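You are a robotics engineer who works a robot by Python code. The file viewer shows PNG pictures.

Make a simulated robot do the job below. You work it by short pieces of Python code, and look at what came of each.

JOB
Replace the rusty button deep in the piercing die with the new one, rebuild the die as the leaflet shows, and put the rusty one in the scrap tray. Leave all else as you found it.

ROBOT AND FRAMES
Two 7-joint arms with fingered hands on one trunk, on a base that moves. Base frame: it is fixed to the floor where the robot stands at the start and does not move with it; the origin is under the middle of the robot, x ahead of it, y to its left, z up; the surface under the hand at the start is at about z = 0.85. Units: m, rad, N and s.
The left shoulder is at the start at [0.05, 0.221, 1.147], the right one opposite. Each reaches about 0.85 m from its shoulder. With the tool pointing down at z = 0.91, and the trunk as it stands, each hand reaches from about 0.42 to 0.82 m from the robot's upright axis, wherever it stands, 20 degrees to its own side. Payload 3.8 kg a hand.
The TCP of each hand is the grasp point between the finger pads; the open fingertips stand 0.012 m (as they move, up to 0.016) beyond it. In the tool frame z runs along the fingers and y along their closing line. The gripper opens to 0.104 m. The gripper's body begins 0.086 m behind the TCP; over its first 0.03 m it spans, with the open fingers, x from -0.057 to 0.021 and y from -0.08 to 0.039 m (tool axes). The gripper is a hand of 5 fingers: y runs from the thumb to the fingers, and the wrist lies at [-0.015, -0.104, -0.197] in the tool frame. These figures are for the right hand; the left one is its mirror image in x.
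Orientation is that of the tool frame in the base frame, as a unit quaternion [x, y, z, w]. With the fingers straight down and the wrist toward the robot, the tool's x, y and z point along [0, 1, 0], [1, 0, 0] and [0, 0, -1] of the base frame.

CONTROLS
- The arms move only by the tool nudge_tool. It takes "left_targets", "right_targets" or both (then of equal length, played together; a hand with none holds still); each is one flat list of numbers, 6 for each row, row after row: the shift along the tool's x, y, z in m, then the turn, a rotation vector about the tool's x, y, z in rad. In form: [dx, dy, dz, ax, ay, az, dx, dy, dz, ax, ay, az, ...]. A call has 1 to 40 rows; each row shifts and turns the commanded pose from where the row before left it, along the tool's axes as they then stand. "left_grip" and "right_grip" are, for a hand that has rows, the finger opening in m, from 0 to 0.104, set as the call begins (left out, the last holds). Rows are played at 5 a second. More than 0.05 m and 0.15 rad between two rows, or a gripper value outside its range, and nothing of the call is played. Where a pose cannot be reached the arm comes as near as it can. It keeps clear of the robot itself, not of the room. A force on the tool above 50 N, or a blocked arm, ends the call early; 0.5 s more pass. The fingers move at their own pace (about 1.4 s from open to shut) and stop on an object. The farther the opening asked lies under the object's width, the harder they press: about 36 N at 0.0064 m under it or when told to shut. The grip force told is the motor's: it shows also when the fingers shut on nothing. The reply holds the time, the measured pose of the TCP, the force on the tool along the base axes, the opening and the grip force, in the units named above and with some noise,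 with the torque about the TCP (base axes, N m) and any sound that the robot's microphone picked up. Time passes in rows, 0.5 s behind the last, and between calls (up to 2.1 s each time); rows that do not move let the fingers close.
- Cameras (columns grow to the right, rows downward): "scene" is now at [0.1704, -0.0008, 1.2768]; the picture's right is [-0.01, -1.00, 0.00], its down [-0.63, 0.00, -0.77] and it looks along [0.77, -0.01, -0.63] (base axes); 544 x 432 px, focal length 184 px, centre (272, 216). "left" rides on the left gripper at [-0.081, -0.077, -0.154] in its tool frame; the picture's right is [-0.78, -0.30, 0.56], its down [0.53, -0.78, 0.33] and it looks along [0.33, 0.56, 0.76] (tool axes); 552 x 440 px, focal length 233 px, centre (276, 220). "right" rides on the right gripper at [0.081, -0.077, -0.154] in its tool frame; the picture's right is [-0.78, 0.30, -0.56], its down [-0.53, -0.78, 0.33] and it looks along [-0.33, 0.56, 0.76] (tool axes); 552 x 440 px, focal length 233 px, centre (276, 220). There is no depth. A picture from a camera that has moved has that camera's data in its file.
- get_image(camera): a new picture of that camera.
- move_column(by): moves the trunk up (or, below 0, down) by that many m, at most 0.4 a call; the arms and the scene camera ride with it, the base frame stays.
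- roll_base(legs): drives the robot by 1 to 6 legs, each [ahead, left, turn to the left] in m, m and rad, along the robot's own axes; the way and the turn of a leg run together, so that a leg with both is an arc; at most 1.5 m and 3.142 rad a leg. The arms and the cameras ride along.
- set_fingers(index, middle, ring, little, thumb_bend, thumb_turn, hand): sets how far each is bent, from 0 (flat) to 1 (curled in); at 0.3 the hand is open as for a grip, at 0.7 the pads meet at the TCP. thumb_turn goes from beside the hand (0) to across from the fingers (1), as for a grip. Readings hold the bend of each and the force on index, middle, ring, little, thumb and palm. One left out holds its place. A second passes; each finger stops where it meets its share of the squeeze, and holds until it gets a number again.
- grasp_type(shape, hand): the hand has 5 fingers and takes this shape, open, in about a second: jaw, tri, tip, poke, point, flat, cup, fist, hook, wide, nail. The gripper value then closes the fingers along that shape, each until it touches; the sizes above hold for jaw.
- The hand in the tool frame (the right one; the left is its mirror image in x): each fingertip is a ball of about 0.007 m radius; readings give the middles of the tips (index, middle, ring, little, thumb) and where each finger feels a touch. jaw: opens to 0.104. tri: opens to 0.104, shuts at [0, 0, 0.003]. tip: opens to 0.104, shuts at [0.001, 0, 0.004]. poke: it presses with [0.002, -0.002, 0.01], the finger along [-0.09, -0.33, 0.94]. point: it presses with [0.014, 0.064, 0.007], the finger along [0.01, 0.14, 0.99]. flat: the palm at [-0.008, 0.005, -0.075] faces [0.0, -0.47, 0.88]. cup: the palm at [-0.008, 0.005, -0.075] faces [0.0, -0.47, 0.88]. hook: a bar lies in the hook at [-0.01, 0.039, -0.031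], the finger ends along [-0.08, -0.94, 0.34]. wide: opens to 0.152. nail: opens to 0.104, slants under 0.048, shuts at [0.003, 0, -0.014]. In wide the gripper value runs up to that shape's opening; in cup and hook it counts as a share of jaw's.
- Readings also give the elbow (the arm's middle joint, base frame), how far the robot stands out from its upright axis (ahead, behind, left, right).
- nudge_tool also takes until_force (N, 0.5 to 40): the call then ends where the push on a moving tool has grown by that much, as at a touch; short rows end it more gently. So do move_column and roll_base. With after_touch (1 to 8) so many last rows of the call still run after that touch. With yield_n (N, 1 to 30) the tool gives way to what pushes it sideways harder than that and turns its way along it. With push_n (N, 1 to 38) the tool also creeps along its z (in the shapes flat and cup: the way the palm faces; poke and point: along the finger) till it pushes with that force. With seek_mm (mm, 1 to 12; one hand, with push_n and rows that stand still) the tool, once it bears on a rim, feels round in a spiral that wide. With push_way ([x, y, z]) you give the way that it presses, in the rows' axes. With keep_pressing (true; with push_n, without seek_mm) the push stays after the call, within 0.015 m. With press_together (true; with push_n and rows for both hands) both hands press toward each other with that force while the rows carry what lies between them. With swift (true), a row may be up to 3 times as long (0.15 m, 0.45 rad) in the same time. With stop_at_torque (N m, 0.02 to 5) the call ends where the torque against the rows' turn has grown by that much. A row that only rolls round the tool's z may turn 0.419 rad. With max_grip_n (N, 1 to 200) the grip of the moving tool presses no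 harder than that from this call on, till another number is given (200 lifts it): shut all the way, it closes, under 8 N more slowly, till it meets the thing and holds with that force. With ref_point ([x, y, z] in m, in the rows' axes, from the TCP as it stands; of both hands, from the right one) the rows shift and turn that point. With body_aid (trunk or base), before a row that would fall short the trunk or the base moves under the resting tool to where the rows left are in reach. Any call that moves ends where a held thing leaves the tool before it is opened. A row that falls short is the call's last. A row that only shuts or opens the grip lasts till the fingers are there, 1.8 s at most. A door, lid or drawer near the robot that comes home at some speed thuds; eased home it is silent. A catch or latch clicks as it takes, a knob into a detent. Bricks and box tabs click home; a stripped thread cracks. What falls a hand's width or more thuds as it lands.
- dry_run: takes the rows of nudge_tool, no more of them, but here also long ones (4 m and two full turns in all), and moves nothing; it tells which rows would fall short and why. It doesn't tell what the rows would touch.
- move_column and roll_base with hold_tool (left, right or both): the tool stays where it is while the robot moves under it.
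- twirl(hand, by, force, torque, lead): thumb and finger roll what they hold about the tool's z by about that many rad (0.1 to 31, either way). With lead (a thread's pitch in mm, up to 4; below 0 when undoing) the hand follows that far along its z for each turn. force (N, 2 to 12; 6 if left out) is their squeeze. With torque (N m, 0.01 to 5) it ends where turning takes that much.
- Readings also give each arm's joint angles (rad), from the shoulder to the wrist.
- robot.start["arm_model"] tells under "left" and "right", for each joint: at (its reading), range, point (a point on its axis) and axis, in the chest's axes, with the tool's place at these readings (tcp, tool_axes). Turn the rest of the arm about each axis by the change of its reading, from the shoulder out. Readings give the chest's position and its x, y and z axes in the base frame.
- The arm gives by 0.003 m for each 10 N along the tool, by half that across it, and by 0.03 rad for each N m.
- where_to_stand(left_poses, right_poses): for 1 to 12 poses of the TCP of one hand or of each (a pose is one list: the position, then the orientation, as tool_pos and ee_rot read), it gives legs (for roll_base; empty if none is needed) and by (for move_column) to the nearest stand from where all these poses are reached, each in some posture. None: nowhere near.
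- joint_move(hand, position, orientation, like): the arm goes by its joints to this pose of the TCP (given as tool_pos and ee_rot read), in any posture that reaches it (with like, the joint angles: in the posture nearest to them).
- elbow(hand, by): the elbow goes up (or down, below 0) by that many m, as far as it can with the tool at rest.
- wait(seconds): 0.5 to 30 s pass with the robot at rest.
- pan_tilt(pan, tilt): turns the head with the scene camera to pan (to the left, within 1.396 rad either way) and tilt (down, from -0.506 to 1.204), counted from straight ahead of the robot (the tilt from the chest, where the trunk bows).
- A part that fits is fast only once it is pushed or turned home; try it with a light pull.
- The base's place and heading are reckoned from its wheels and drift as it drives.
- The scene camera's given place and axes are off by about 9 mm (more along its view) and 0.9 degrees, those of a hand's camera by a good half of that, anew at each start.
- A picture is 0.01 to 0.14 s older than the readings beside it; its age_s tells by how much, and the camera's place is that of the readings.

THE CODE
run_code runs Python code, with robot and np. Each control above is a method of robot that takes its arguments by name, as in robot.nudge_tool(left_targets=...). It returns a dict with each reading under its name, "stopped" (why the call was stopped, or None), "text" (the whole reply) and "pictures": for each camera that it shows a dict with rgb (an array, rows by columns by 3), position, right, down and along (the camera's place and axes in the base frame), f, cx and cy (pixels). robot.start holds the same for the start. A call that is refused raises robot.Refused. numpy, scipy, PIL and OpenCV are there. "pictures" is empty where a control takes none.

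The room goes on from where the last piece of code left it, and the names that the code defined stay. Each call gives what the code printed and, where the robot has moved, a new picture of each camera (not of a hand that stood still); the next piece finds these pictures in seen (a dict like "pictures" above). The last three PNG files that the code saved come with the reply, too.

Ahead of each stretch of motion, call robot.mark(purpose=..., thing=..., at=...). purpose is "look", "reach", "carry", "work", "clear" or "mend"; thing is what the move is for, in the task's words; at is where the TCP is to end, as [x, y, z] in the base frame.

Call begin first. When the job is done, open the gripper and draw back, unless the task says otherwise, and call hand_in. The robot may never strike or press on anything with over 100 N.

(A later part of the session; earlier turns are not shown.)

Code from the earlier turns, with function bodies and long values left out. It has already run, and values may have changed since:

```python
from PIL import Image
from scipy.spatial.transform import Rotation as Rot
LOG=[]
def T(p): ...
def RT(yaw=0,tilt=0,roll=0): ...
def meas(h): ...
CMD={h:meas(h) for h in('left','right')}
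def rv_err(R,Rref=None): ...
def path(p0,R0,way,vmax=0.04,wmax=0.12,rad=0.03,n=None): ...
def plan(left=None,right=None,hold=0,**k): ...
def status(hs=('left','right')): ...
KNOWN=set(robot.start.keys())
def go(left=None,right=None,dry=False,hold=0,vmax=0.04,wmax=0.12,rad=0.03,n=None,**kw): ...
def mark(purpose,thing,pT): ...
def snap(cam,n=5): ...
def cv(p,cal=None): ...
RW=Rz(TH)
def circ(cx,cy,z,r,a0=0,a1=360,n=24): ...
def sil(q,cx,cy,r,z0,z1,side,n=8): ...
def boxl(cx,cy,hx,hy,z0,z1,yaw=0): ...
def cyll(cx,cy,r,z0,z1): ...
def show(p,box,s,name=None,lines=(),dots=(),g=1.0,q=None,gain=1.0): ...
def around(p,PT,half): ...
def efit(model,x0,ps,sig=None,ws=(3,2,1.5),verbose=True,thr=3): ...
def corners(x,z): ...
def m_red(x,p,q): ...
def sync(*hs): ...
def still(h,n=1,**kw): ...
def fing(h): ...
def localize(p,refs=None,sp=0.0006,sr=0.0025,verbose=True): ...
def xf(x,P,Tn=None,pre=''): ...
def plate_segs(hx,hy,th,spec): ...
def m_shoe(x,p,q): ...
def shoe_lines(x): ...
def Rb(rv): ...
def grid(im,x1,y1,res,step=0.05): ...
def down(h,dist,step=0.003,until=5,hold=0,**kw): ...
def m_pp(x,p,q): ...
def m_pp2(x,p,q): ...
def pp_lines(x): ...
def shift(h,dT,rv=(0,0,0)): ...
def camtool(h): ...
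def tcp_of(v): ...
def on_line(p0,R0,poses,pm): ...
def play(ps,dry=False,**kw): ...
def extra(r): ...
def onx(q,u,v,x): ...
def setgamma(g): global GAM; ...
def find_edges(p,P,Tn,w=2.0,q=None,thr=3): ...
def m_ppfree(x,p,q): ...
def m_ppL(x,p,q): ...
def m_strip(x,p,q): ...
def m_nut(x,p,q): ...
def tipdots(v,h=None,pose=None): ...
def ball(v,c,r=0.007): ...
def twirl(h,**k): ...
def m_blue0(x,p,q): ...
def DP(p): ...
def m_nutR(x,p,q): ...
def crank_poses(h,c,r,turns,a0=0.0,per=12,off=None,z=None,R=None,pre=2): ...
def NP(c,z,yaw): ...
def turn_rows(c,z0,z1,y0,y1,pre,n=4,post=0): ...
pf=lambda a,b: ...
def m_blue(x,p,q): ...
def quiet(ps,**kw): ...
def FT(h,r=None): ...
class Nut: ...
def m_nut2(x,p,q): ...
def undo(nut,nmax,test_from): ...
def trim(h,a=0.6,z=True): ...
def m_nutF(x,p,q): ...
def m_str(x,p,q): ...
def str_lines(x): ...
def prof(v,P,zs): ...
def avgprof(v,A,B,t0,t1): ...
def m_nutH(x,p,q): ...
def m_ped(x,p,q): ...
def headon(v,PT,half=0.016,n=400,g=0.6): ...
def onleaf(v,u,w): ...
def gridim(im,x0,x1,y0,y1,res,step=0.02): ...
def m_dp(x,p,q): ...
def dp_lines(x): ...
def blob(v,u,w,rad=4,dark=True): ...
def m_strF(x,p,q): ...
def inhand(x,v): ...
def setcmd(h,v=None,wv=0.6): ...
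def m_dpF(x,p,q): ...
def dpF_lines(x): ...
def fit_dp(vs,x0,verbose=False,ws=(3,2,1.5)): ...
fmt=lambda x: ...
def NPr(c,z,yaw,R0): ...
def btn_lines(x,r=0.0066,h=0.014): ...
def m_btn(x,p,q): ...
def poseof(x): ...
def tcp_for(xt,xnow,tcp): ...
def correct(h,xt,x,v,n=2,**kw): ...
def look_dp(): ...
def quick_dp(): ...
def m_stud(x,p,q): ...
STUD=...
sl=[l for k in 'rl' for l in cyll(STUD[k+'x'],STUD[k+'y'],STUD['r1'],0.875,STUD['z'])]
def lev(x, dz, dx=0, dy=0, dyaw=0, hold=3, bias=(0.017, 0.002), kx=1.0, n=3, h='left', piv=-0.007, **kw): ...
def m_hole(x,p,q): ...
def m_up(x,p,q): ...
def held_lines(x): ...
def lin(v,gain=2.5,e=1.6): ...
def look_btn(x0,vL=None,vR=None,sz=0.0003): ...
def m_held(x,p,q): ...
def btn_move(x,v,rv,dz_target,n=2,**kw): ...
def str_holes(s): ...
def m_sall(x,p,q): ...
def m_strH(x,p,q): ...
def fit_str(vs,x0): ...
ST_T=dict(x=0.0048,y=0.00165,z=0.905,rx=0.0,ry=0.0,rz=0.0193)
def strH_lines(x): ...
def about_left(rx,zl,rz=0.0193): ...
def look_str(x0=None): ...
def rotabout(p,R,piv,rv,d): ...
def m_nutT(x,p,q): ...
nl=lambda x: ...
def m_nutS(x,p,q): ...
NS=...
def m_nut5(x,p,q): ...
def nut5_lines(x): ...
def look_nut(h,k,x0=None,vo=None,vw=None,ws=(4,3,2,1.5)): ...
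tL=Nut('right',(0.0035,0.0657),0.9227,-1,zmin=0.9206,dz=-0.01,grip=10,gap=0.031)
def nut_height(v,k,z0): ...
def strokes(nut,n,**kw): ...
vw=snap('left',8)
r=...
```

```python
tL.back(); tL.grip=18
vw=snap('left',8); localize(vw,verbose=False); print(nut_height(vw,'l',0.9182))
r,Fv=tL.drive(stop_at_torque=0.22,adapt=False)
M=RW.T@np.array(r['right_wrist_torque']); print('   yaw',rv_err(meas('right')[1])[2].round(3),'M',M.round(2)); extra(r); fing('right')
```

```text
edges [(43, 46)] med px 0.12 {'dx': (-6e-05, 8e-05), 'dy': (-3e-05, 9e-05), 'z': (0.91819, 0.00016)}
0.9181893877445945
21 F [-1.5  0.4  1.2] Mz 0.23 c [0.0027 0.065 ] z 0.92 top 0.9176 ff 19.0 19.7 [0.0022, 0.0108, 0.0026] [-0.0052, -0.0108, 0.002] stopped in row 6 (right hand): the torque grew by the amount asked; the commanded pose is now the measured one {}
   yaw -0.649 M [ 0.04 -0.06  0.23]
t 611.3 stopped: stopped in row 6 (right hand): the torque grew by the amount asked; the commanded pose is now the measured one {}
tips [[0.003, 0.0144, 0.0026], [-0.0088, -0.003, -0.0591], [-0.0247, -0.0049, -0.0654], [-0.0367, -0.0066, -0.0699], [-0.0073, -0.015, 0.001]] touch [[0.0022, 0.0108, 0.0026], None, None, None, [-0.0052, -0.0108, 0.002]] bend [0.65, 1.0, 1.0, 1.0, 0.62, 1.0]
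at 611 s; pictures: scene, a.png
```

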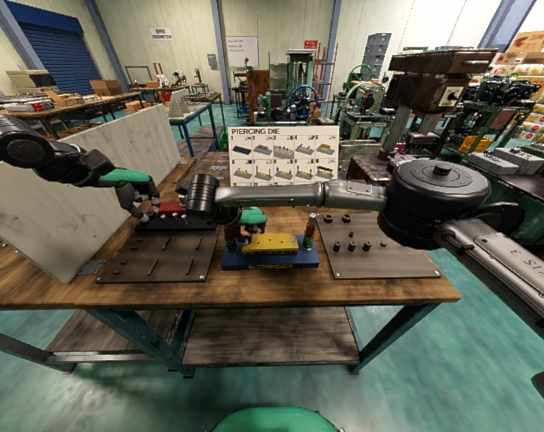

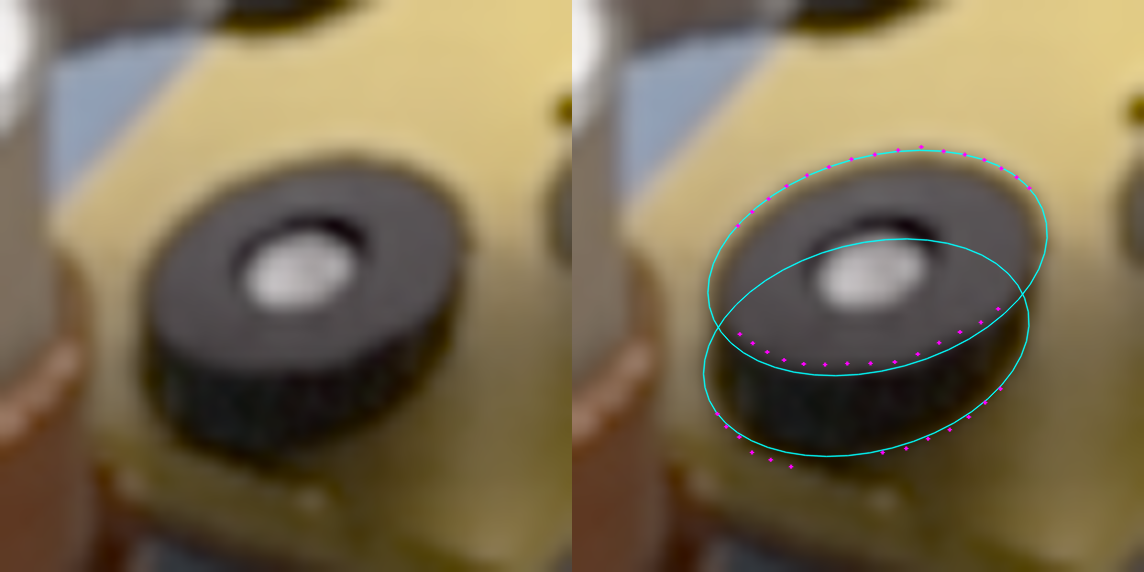

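```python
mark('clear','left knurled nut',[-0.007,-0.279,1.02])
p0=T(CMD['right'][0]); y0=rv_err(CMD['right'][1])[2]
wp=[NP(p0[:2]+[0,-0.002],0.955,y0+0.15),NP((0.002,0.01),1.03,-0.2),NP((0.0,-0.17),1.032,0.15),NP((-0.007,-0.279),1.02,0.3)]
ps=[CMD['right']]*2+path(*CMD['right'],wp,vmax=0.04,wmax=0.12,rad=0.03)
r=play({'right':ps},right_grip=0.034)
L67=snap('left',8); R67=snap('right',8); localize(L67); localize(R67)
print(nut_height(L67,'l',0.9182))
x,pts=fit_str([R67],dict(ST_T)); print(fmt(x))
show(R67,(0,0,160,200),5,'b.png',g=0.7,lines=strH_lines(ST_T)+sl)
show(L67,(248,238,308,298),9,'c.png',g=0.45)
```

```text
t 615.7 stopped: None {}
right T [ 0.0029 -0.2811  1.0205] rot [ 0.01   -0.0005  0.3237] | meas-cmd [ 0.0099 -0.0021  0.0005] [0.0099 0.001  0.0237]
   F [-0.9106 -0.3882 -0.1   ] M [ 0.0055 -0.013  -0.02  ] w 0.0332 gf 0.1 tip ff [0.1, 0.0, 0.1, 0.0, 0.0, 0.0] q [1.775, 1.365, -1.424, 2.018, -1.682, 1.138, -2.775] elb [-0.3647 -0.5035  1.1555]
loc left 588 471 dpos [-0.0005 -0.0029 -0.0011] drot [ 0.0012 -0.0011 -0.0011] rms 0.45
loc right 578 833 dpos [ 0.0005 -0.0003  0.    ] drot [0.0002 0.001  0.0007] rms 0.39
edges [(46, 46)] med px 0.1 {'dx': (-1e-05, 8e-05), 'dy': (-2e-05, 9e-05), 'z': (0.91816, 0.00016)}
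0.918160362560872
{'x': 0.0046, 'y': 0.0017, 'z': 0.9051, 'rx': 0.0007, 'ry': -0.0015, 'rz': 0.0186}
at 616 s; pictures: scene, right, a.png, b.png, c.png
```

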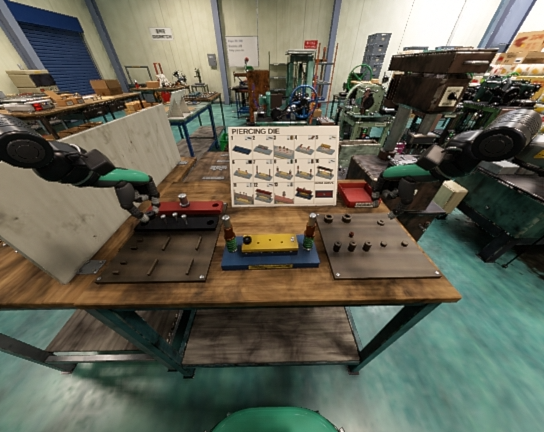

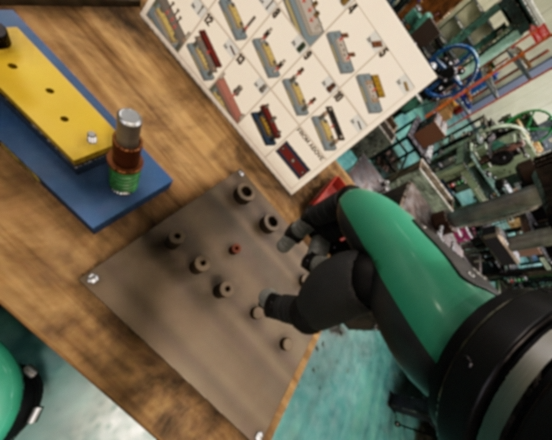

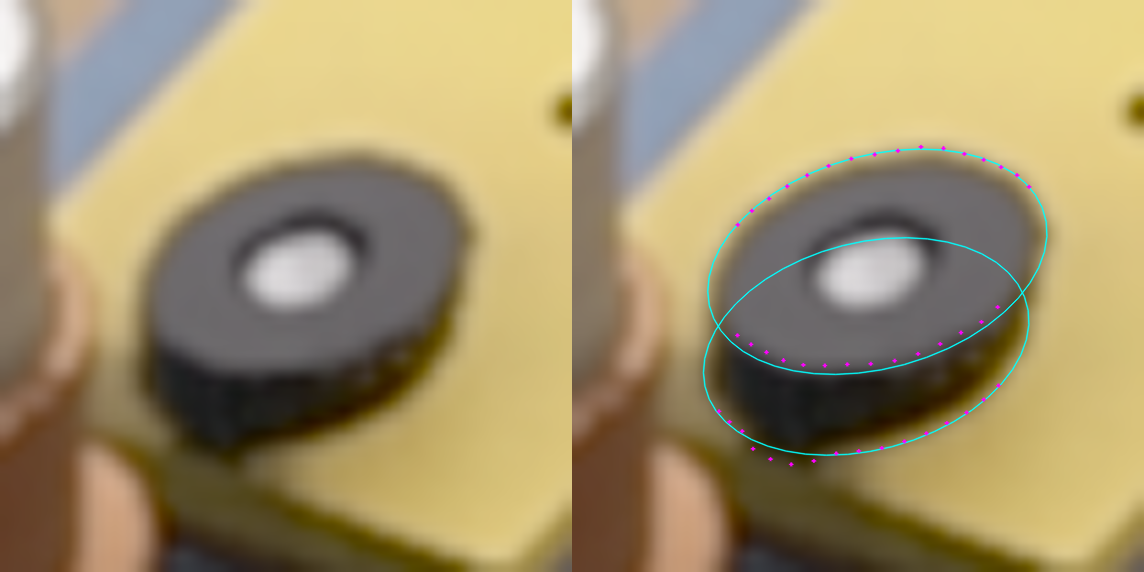

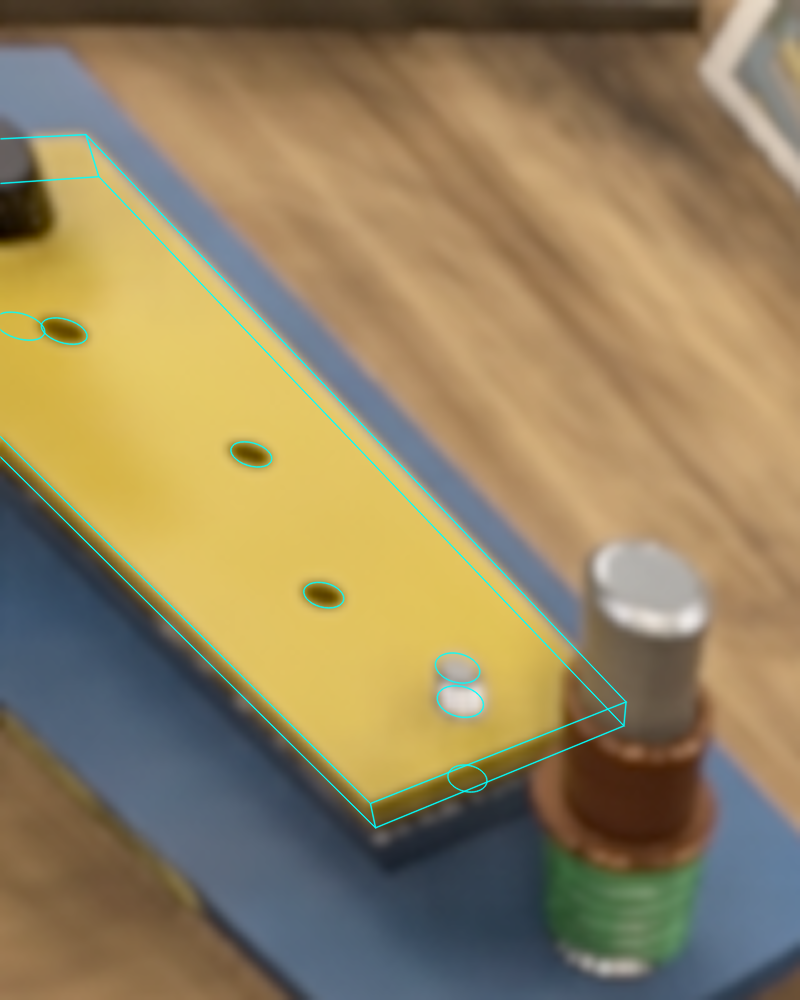

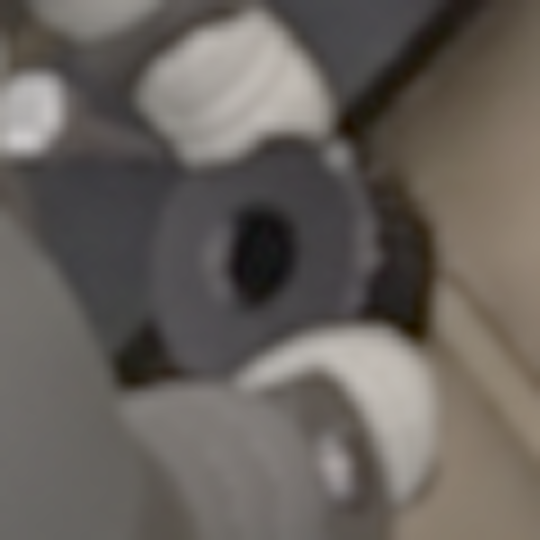

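```python
import inspect
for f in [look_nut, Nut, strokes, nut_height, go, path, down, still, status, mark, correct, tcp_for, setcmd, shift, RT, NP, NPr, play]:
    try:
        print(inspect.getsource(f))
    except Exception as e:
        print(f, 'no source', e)
print(CMD)
print(STUD)
status()
```

```text
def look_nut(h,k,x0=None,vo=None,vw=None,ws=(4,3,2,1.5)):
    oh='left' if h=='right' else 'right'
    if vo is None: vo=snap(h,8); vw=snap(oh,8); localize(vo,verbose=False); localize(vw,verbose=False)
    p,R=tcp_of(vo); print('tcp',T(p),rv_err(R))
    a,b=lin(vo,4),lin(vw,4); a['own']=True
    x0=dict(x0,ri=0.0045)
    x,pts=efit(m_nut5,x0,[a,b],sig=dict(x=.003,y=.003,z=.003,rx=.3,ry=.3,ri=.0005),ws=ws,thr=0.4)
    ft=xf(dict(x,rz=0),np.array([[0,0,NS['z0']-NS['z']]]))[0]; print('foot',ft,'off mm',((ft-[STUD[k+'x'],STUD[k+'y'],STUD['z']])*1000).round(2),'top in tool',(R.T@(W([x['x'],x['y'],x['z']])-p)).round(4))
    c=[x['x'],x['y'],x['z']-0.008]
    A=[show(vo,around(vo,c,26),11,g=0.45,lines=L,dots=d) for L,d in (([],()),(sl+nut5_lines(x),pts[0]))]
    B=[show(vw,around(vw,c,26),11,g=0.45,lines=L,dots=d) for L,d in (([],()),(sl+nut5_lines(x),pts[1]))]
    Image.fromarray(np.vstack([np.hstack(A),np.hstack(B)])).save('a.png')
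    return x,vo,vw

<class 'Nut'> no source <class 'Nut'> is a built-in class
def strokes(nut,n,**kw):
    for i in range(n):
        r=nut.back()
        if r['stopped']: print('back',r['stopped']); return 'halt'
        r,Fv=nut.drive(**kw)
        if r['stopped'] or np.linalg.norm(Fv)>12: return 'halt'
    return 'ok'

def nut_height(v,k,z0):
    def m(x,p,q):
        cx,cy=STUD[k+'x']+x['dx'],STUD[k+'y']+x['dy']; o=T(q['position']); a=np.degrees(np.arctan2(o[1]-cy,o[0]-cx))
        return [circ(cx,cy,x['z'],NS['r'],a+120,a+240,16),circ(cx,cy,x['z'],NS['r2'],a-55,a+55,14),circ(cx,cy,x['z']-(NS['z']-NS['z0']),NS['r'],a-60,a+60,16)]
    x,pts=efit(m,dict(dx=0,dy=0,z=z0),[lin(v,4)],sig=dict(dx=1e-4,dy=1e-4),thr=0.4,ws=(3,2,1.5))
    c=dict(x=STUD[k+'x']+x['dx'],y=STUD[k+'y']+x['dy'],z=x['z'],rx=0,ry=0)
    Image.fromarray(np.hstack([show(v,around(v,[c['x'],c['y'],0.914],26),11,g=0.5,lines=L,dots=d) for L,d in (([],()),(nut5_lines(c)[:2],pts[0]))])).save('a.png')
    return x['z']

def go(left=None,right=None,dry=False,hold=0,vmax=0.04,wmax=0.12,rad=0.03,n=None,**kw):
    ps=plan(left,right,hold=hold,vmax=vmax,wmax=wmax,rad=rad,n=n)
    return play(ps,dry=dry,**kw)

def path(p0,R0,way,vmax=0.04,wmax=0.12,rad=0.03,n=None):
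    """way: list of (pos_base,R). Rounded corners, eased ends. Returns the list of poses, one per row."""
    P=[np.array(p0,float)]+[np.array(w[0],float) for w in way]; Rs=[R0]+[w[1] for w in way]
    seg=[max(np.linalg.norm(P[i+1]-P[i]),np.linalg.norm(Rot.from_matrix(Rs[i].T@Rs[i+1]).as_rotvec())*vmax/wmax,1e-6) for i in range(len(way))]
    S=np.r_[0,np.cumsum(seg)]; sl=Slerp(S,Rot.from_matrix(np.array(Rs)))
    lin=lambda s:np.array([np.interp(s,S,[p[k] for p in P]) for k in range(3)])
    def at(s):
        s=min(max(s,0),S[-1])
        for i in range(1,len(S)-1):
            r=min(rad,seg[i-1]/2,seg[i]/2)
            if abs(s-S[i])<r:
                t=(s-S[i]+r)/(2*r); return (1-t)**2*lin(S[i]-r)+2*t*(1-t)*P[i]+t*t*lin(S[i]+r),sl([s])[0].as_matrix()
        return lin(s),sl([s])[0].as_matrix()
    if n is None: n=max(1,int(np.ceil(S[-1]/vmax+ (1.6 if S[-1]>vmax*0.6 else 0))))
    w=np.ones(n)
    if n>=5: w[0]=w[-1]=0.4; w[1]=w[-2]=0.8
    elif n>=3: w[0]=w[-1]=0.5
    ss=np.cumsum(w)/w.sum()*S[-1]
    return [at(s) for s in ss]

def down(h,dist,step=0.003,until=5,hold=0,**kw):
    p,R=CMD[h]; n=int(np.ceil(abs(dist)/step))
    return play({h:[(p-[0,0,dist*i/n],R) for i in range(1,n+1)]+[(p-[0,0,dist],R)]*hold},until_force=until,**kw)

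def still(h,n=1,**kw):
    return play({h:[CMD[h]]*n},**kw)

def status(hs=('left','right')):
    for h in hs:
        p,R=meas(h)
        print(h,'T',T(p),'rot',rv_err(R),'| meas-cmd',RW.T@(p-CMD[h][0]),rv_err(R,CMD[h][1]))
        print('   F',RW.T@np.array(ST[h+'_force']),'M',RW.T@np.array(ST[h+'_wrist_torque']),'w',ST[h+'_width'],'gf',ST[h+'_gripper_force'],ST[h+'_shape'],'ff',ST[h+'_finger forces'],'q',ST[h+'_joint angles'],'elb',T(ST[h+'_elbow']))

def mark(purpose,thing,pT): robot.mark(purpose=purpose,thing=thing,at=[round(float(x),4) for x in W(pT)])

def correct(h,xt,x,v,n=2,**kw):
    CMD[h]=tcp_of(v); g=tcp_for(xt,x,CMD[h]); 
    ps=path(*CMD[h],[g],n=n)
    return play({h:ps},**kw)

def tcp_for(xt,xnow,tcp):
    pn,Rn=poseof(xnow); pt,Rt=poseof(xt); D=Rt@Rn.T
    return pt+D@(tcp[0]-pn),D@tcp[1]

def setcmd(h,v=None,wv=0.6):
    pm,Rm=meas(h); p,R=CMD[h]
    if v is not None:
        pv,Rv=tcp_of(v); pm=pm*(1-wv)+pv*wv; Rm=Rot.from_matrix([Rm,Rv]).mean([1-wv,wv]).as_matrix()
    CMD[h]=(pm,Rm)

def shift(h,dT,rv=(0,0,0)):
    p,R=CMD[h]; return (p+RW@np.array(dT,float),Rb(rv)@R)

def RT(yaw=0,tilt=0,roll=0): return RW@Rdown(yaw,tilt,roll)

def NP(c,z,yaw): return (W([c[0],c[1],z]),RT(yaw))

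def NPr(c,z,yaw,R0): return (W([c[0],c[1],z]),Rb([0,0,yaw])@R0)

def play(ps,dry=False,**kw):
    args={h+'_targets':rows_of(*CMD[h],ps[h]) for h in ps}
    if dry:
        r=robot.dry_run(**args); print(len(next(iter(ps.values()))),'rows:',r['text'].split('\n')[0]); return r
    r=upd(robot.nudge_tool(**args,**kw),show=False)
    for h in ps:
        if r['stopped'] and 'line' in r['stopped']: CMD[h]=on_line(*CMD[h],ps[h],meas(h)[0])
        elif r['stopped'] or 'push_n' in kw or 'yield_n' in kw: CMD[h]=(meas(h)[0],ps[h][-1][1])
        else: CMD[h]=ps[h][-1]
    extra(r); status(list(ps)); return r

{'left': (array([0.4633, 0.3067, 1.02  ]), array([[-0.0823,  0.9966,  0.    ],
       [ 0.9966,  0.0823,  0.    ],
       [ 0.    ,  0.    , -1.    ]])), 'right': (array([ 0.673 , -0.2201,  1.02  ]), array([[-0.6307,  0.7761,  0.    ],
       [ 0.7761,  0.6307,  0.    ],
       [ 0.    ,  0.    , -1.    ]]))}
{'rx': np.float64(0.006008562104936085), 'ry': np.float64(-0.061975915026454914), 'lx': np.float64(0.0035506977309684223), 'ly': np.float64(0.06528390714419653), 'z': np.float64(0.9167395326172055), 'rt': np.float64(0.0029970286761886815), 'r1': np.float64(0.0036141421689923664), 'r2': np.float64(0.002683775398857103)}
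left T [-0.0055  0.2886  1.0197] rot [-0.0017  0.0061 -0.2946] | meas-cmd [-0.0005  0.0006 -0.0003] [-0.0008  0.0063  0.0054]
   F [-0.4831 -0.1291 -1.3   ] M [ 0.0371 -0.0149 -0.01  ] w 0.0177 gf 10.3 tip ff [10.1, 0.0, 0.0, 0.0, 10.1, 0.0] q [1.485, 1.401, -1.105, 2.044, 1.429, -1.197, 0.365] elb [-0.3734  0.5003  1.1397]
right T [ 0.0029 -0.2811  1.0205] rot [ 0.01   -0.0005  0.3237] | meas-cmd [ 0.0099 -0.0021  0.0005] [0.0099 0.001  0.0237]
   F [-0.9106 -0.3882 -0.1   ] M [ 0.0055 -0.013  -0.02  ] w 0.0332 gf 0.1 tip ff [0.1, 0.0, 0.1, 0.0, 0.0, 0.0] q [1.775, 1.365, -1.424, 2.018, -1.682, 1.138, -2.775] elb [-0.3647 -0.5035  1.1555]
at 616 s; pictures: none, as the robot has not moved
```

```python
print([k for k in Nut.__dict__])
print(NS)
S=snap('scene',4)
Image.fromarray(np.clip(S['rgb'],0,255).astype(np.uint8)).resize((1088,864),Image.LANCZOS).save('s.png')
Image.fromarray(np.hstack([np.clip(L67['rgb'],0,255).astype(np.uint8),np.clip(R67['rgb'],0,255).astype(np.uint8)])).save('b.png')
```

```text
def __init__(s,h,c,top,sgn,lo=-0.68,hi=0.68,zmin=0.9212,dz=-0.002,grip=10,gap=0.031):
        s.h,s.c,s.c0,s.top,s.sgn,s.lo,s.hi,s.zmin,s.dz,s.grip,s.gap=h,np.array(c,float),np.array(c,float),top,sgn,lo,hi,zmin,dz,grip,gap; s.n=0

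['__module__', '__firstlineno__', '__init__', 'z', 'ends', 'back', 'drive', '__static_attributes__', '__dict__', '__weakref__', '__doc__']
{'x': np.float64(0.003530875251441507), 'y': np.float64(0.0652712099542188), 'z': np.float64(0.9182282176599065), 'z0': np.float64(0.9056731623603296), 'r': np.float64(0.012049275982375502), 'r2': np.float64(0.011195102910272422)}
at 616 s; pictures: s.png, b.png
```

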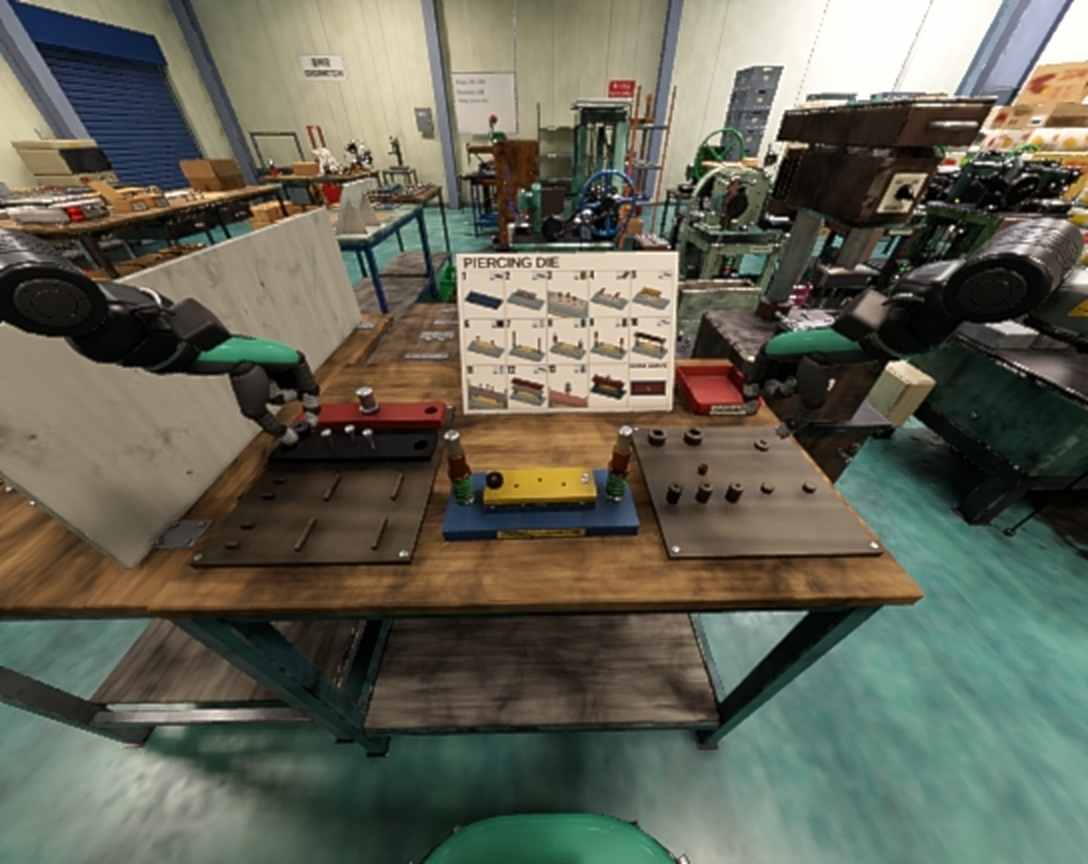

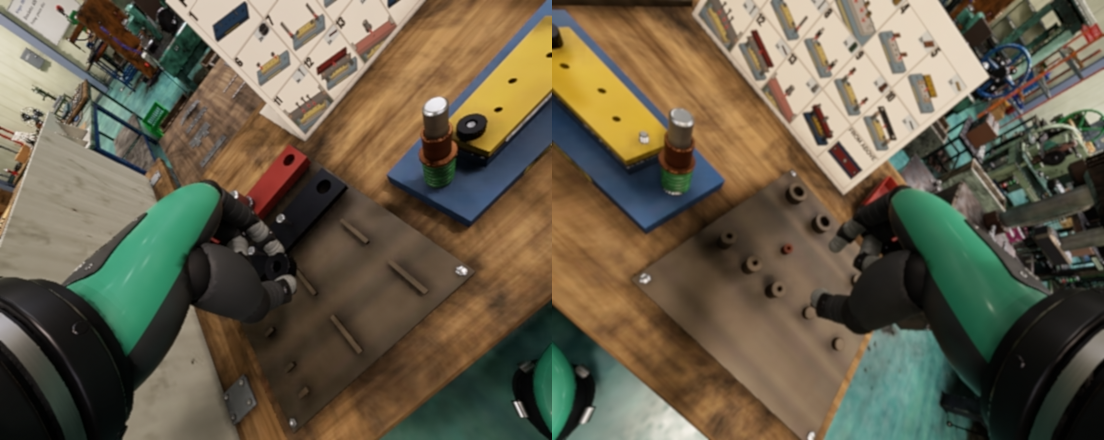

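```python
print(tcp_of(L67)[0]-meas('left')[0], T(tcp_of(L67)[0]), rv_err(tcp_of(L67)[1]))
CMD['left']=tcp_of(L67)
cR=np.array([STUD['rx'],STUD['ry']])
way=[NP((-0.002,0.20),1.036,-0.12),NP((0.004,0.02),1.036,0.45),NP((cR[0],cR[1]+0.004),0.99,0.68),NP(cR,0.938,0.68)]
go(left=way,dry=True,vmax=0.04,rad=0.04)
ps=plan(way,None,vmax=0.04,rad=0.04)
for p,R in ps['left']: print(T(p).round(3),rv_err(R).round(2))
```

```text
[-0.0005 -0.0012 -0.0004] [-0.0064  0.2877  1.0193] [-0.0025  0.0053 -0.2953]
13 rows: every row is in reach
[-0.006  0.273  1.022] [-0.    0.   -0.27]
[-0.004  0.244  1.028] [-0.    0.   -0.21]
[-0.003  0.208  1.033] [-0.    0.   -0.14]
[-0.001  0.172  1.036] [ 0.    0.   -0.03]
[0.    0.137 1.036] [0.   0.   0.08]
[0.001 0.102 1.036] [0.   0.   0.19]
[0.002 0.067 1.036] [0.  0.  0.3]
[0.004 0.033 1.034] [0.   0.   0.41]
[ 0.005 -0.001  1.023] [0.   0.   0.51]
[ 0.005 -0.033  1.005] [0.   0.   0.61]
[ 0.006 -0.056  0.981] [0.   0.   0.68]
[ 0.006 -0.061  0.953] [0.   0.   0.68]
[ 0.006 -0.062  0.938] [0.   0.   0.68]
at 616 s; pictures: scene
```

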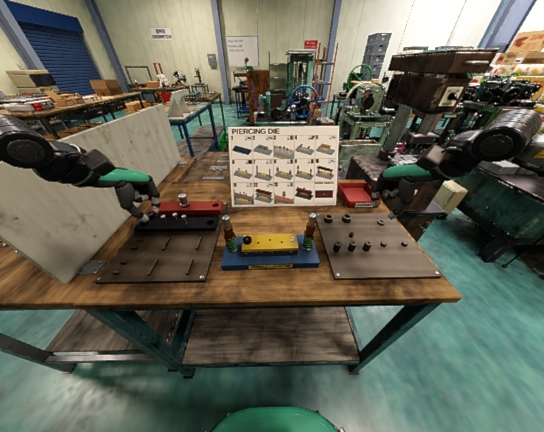

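```python
mark('carry','right knurled nut',[cR[0],cR[1],0.922])
r=go(left=way,vmax=0.04,rad=0.04)
x,L68,R68=look_nut('left','r',dict(x=cR[0],y=cR[1],z=0.939,rx=0,ry=0))
print(x)
```

```text
t 618.9 stopped: None {}
left T [ 0.005  -0.0607  0.938 ] rot [ 0.0034 -0.0051  0.6771] | meas-cmd [-0.001   0.0013  0.    ] [ 0.0048 -0.0036 -0.0029]
   F [ 0.3156 -0.0192 -1.7   ] M [ 0.0148 -0.0167 -0.02  ] w 0.0178 gf 9.9 tip ff [10.0, 0.1, 0.0, 0.0, 10.0, 0.1] q [1.834, 0.051, -1.73, 1.506, 1.147, -1.77, 2.098] elb [-0.159   0.203   1.1779]
tcp [ 0.0041 -0.0605  0.9373] [ 0.0033 -0.0044  0.6778]
edges [(23, 36), (43, 62)] med px 0.25 {'x': (0.00425, 0.0002), 'y': (-0.06017, 0.00033), 'z': (0.93657, 0.0005), 'rx': (0.13296, 0.01702), 'ry': (0.04254, 0.01623), 'ri': (0.0048, 0.0001)}
foot [ 0.0037 -0.0585  0.9241] off mm [-2.3   3.47  7.4 ] top in tool [0.0001 0.0003 0.0007]
{'x': np.float64(0.0042454459709291405), 'y': np.float64(-0.060173995069808084), 'z': np.float64(0.9365674786939613), 'rx': np.float64(0.1329609670622034), 'ry': np.float64(0.04254066540884486), 'ri': np.float64(0.004800433742401889)}
at 619 s; pictures: scene, left, a.png
```

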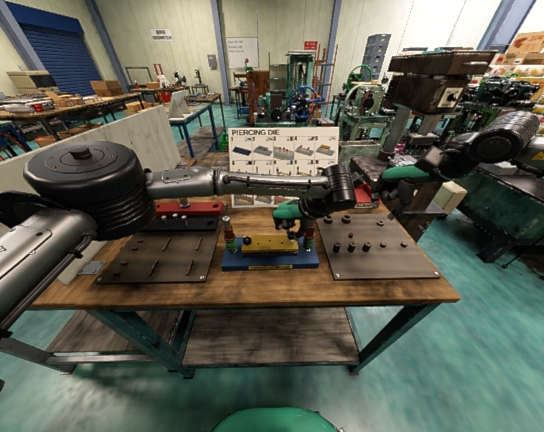

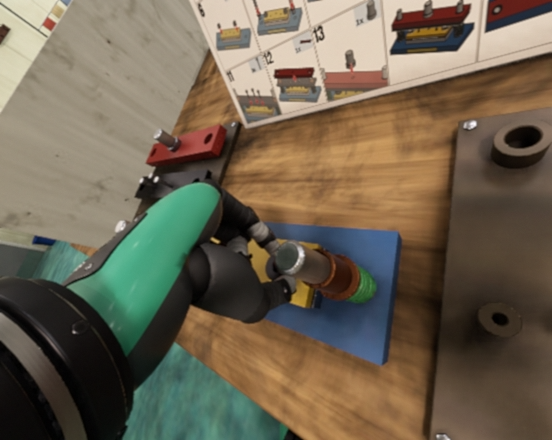

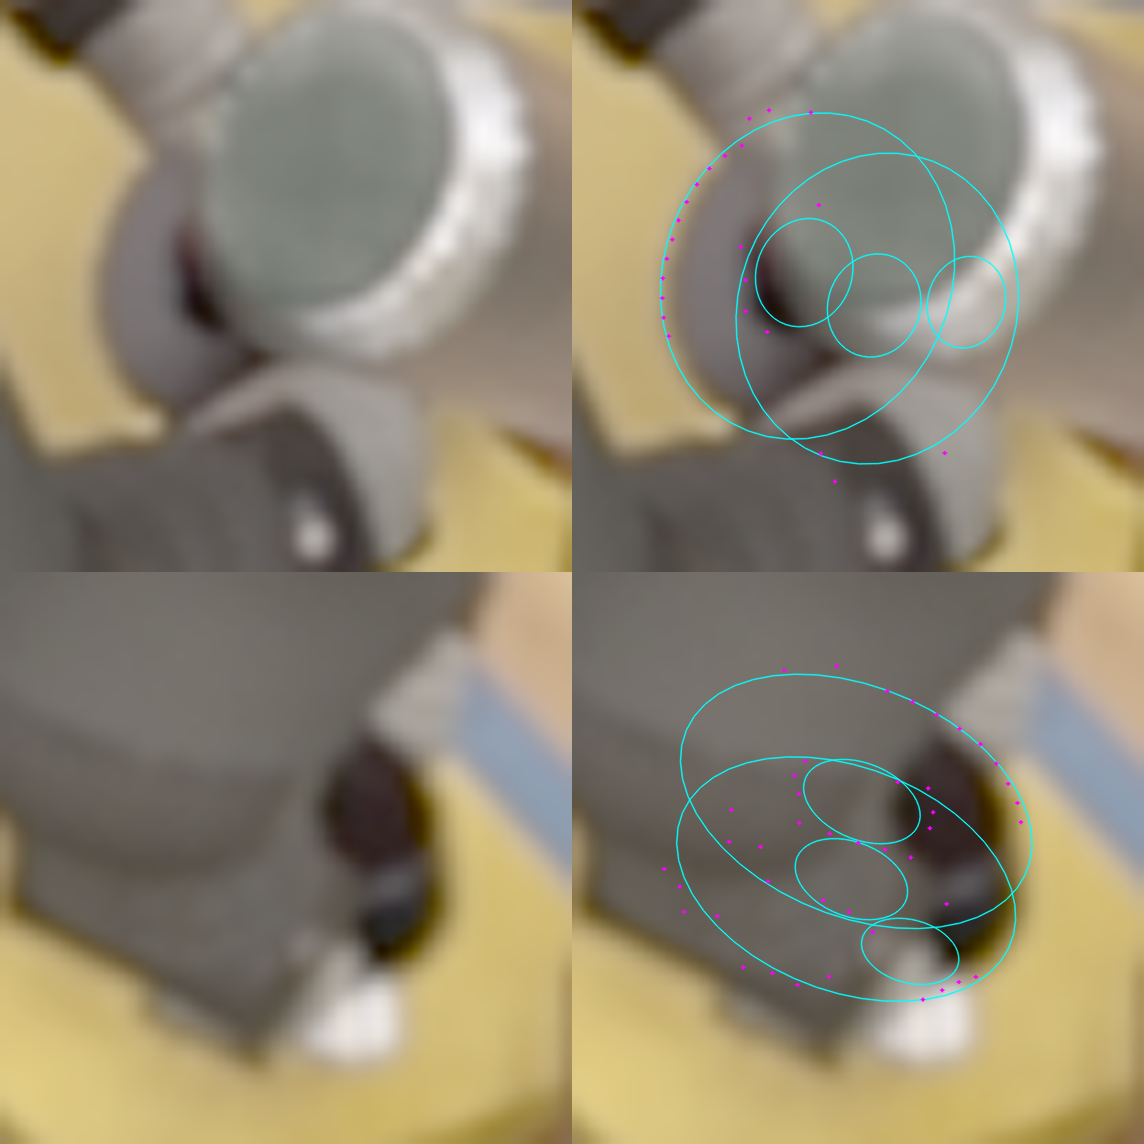

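```python
def crop(v,box,s,g=0.5):
    a=np.clip(v['rgb'],0,255)/255.; a=(a[box[1]:box[3],box[0]:box[2]]**g*255).astype(np.uint8)
    return np.array(Image.fromarray(a).resize((a.shape[1]*s,a.shape[0]*s),Image.BICUBIC))
box=(245,235,305,300)
A=np.hstack([crop(L67,box,9),crop(L68,box,9)])
Image.fromarray(A).save('a.png')
st=cyll(STUD['rx'],STUD['ry'],0.0036,0.905,STUD['z'])
c=[STUD['rx'],STUD['ry'],0.915]
B=[show(v,around(v,c,20),12,g=0.8,lines=L) for v in (R67,R68) for L in ([],st)]
Image.fromarray(np.vstack([np.hstack(B[:2]),np.hstack(B[2:])])).save('b.png')
Image.fromarray(crop(R68,(0,0,300,300),3,0.8)).save('c.png')
```

```text
at 619 s; pictures: a.png, b.png, c.png
```

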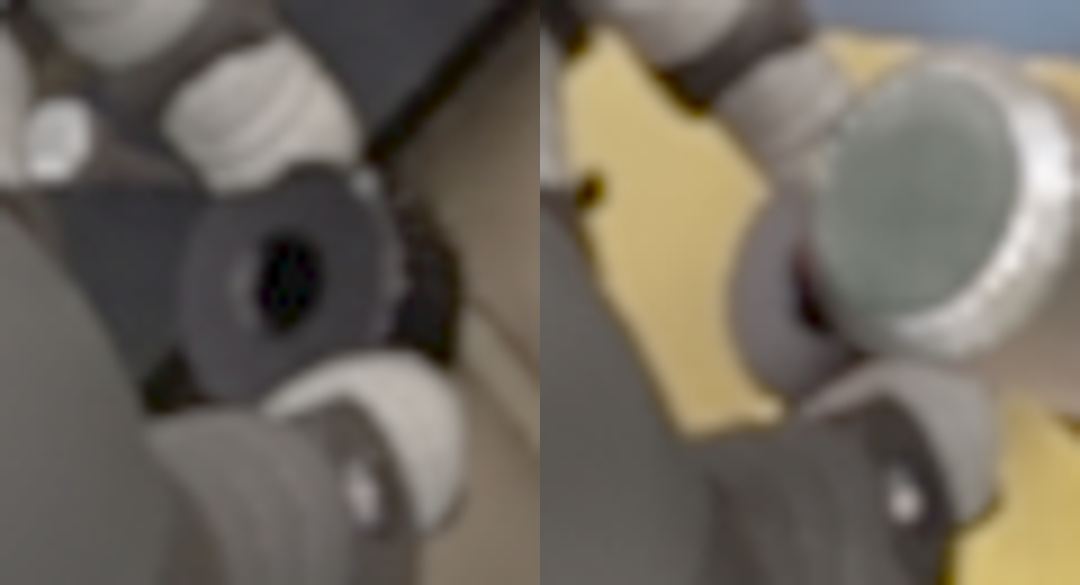

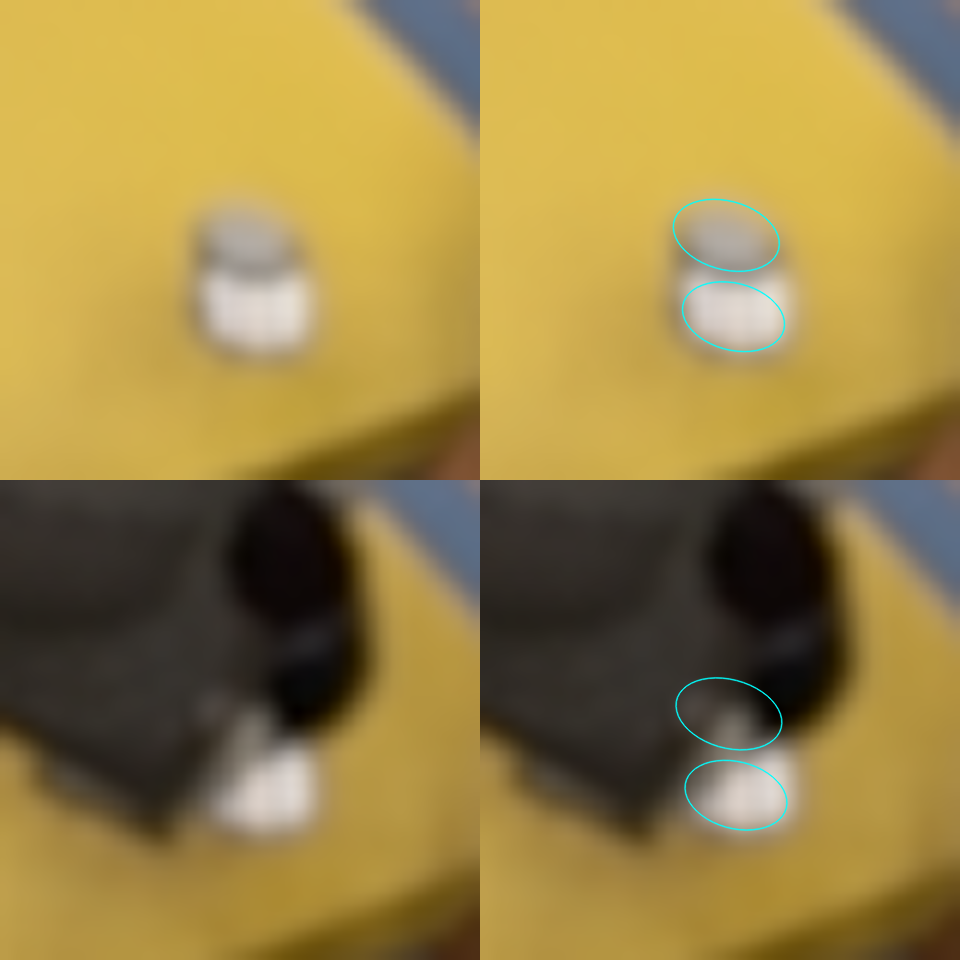

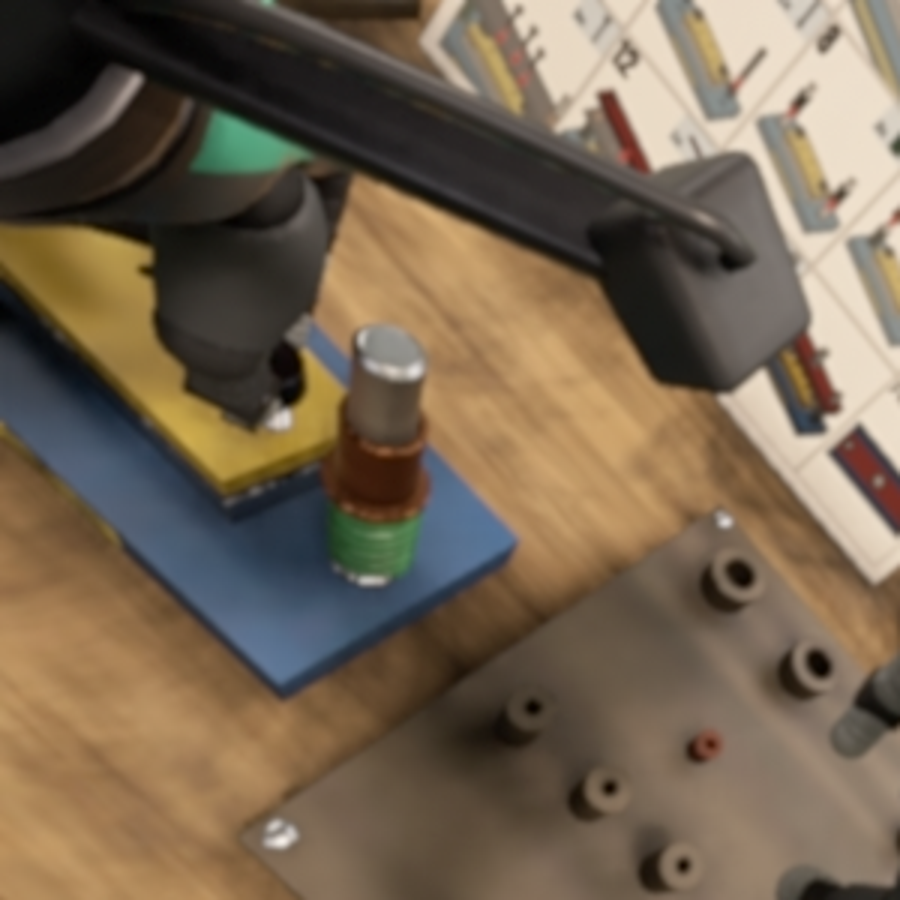

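```python
CMD['left']=tcp_of(L68)
tgt=NP((0.0062,-0.0622),0.9322,0.68)
r=play({'left':path(*CMD['left'],[tgt],n=2)})
L69=snap('left',8); localize(L69)
p,R=tcp_of(L69); print(T(p),rv_err(R))
R69=snap('right',8); localize(R69)
xn=T(p+R@np.array([0.0003,0,0.001])); x=dict(x=xn[0],y=xn[1],z=xn[2],rx=0,ry=0); print(x)
c=[x['x'],x['y'],x['z']-0.008]
A=[show(v,around(v,c,26),10,g=0.45,lines=L) for v in (L69,R69) for L in ([],st+nut5_lines(x))]
Image.fromarray(np.vstack([np.hstack(A[:2]),np.hstack(A[2:])])).save('a.png')
```

```text
t 619.7 stopped: None {}
left T [ 0.0071 -0.0623  0.9306] rot [-0.004   0.0022  0.6771] | meas-cmd [ 0.0009 -0.0001 -0.0016] [-0.0044  0.0008 -0.0029]
   F [-0.4649 -0.3519 -0.8   ] M [-0.0186  0.0075  0.    ] w 0.0178 gf 10.3 tip ff [10.0, 0.1, 0.0, 0.0, 10.1, 0.0] q [1.822, 0.051, -1.735, 1.494, 1.138, -1.752, 2.098] elb [-0.1592  0.2013  1.1747]
loc left 648 399 dpos [ 0.0001  0.0009 -0.0009] drot [0.0002 0.0001 0.0005] rms 0.51
[ 0.0076 -0.0611  0.9314] [-0.0049 -0.0007  0.6778]
loc right 254 592 dpos [0.0009 0.0019 0.0011] drot [-0.0001  0.0016 -0.0015] rms 0.49
{'x': np.float64(0.007387245217811298), 'y': np.float64(-0.060911337513353356), 'z': np.float64(0.9304216543337592), 'rx': 0, 'ry': 0}
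at 620 s; pictures: scene, left, a.png
```

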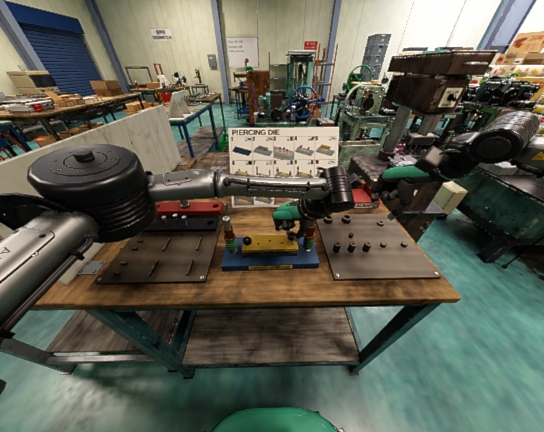

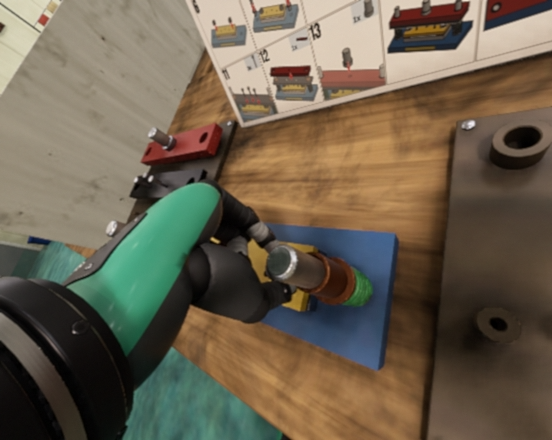

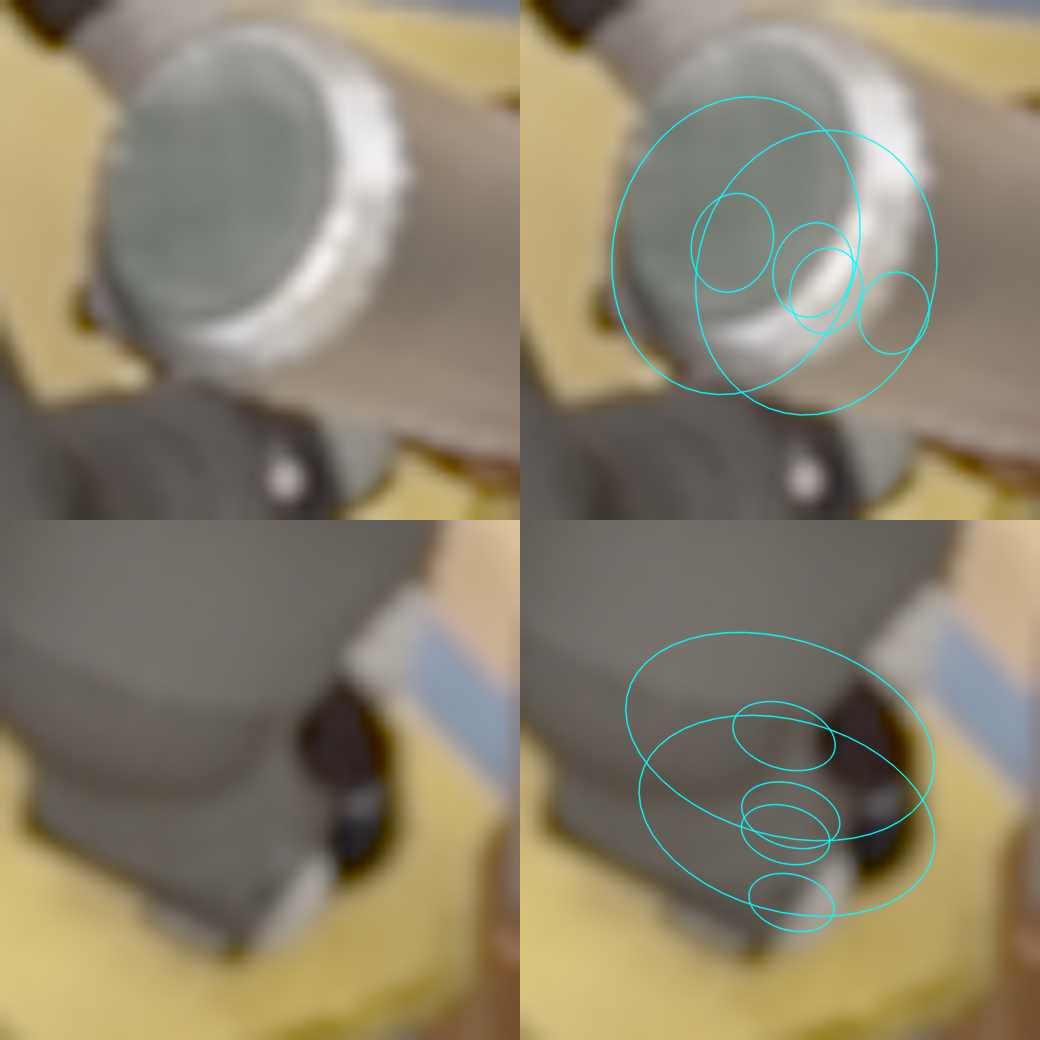

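```python
def m_rim(x,p,q):
    o=T(q['position']); a=np.degrees(np.arctan2(o[1]-x['y'],o[0]-x['x']))
    return [circ(x['x'],x['y'],x['z'],NS['r'],a+85,a+125,10),circ(x['x'],x['y'],x['z']-0.0126,NS['r'],a+50,a+90,10)]
for vl,vr in ((L68,R68),(L69,R69)):
    p,R=tcp_of(vl); xn=T(p+R@np.array([0.0003,0,0.001])); x0=dict(x=xn[0],y=xn[1],z=xn[2])
    x,pts=efit(m_rim,x0,[lin(vr,4)],sig=dict(x=.002,y=.002,z=.0004),ws=(3,2,1.5),thr=0.4)
    print(xn, [round((x[k]-x0[k])*1000,2) for k in 'xyz'])
c=[x['x'],x['y'],x['z']-0.008]
A=[show(vr,around(vr,c,26),10,g=1.0,lines=L,dots=d) for L,d in (([],()),(st+nut5_lines(dict(x,rx=0,ry=0)),pts[0]))]
Image.fromarray(np.hstack(A)).save('a.png')
print(T(cv(R69)['position']))
```

```text
edges [(20, 20)] med px 0.05 {'x': (0.00417, 0.00022), 'y': (-0.05869, 0.00029), 'z': (0.93634, 0.00039)}
[ 0.0039 -0.0602  0.9363] [np.float64(0.28), np.float64(1.55), np.float64(0.03)]
edges [(20, 20)] med px 0.1 {'x': (0.00748, 0.00022), 'y': (-0.05959, 0.00028), 'z': (0.93044, 0.0004)}
[ 0.0074 -0.0609  0.9304] [np.float64(0.09), np.float64(1.32), np.float64(0.02)]
[-0.0968 -0.2211  1.1764]
at 620 s; pictures: a.png
```

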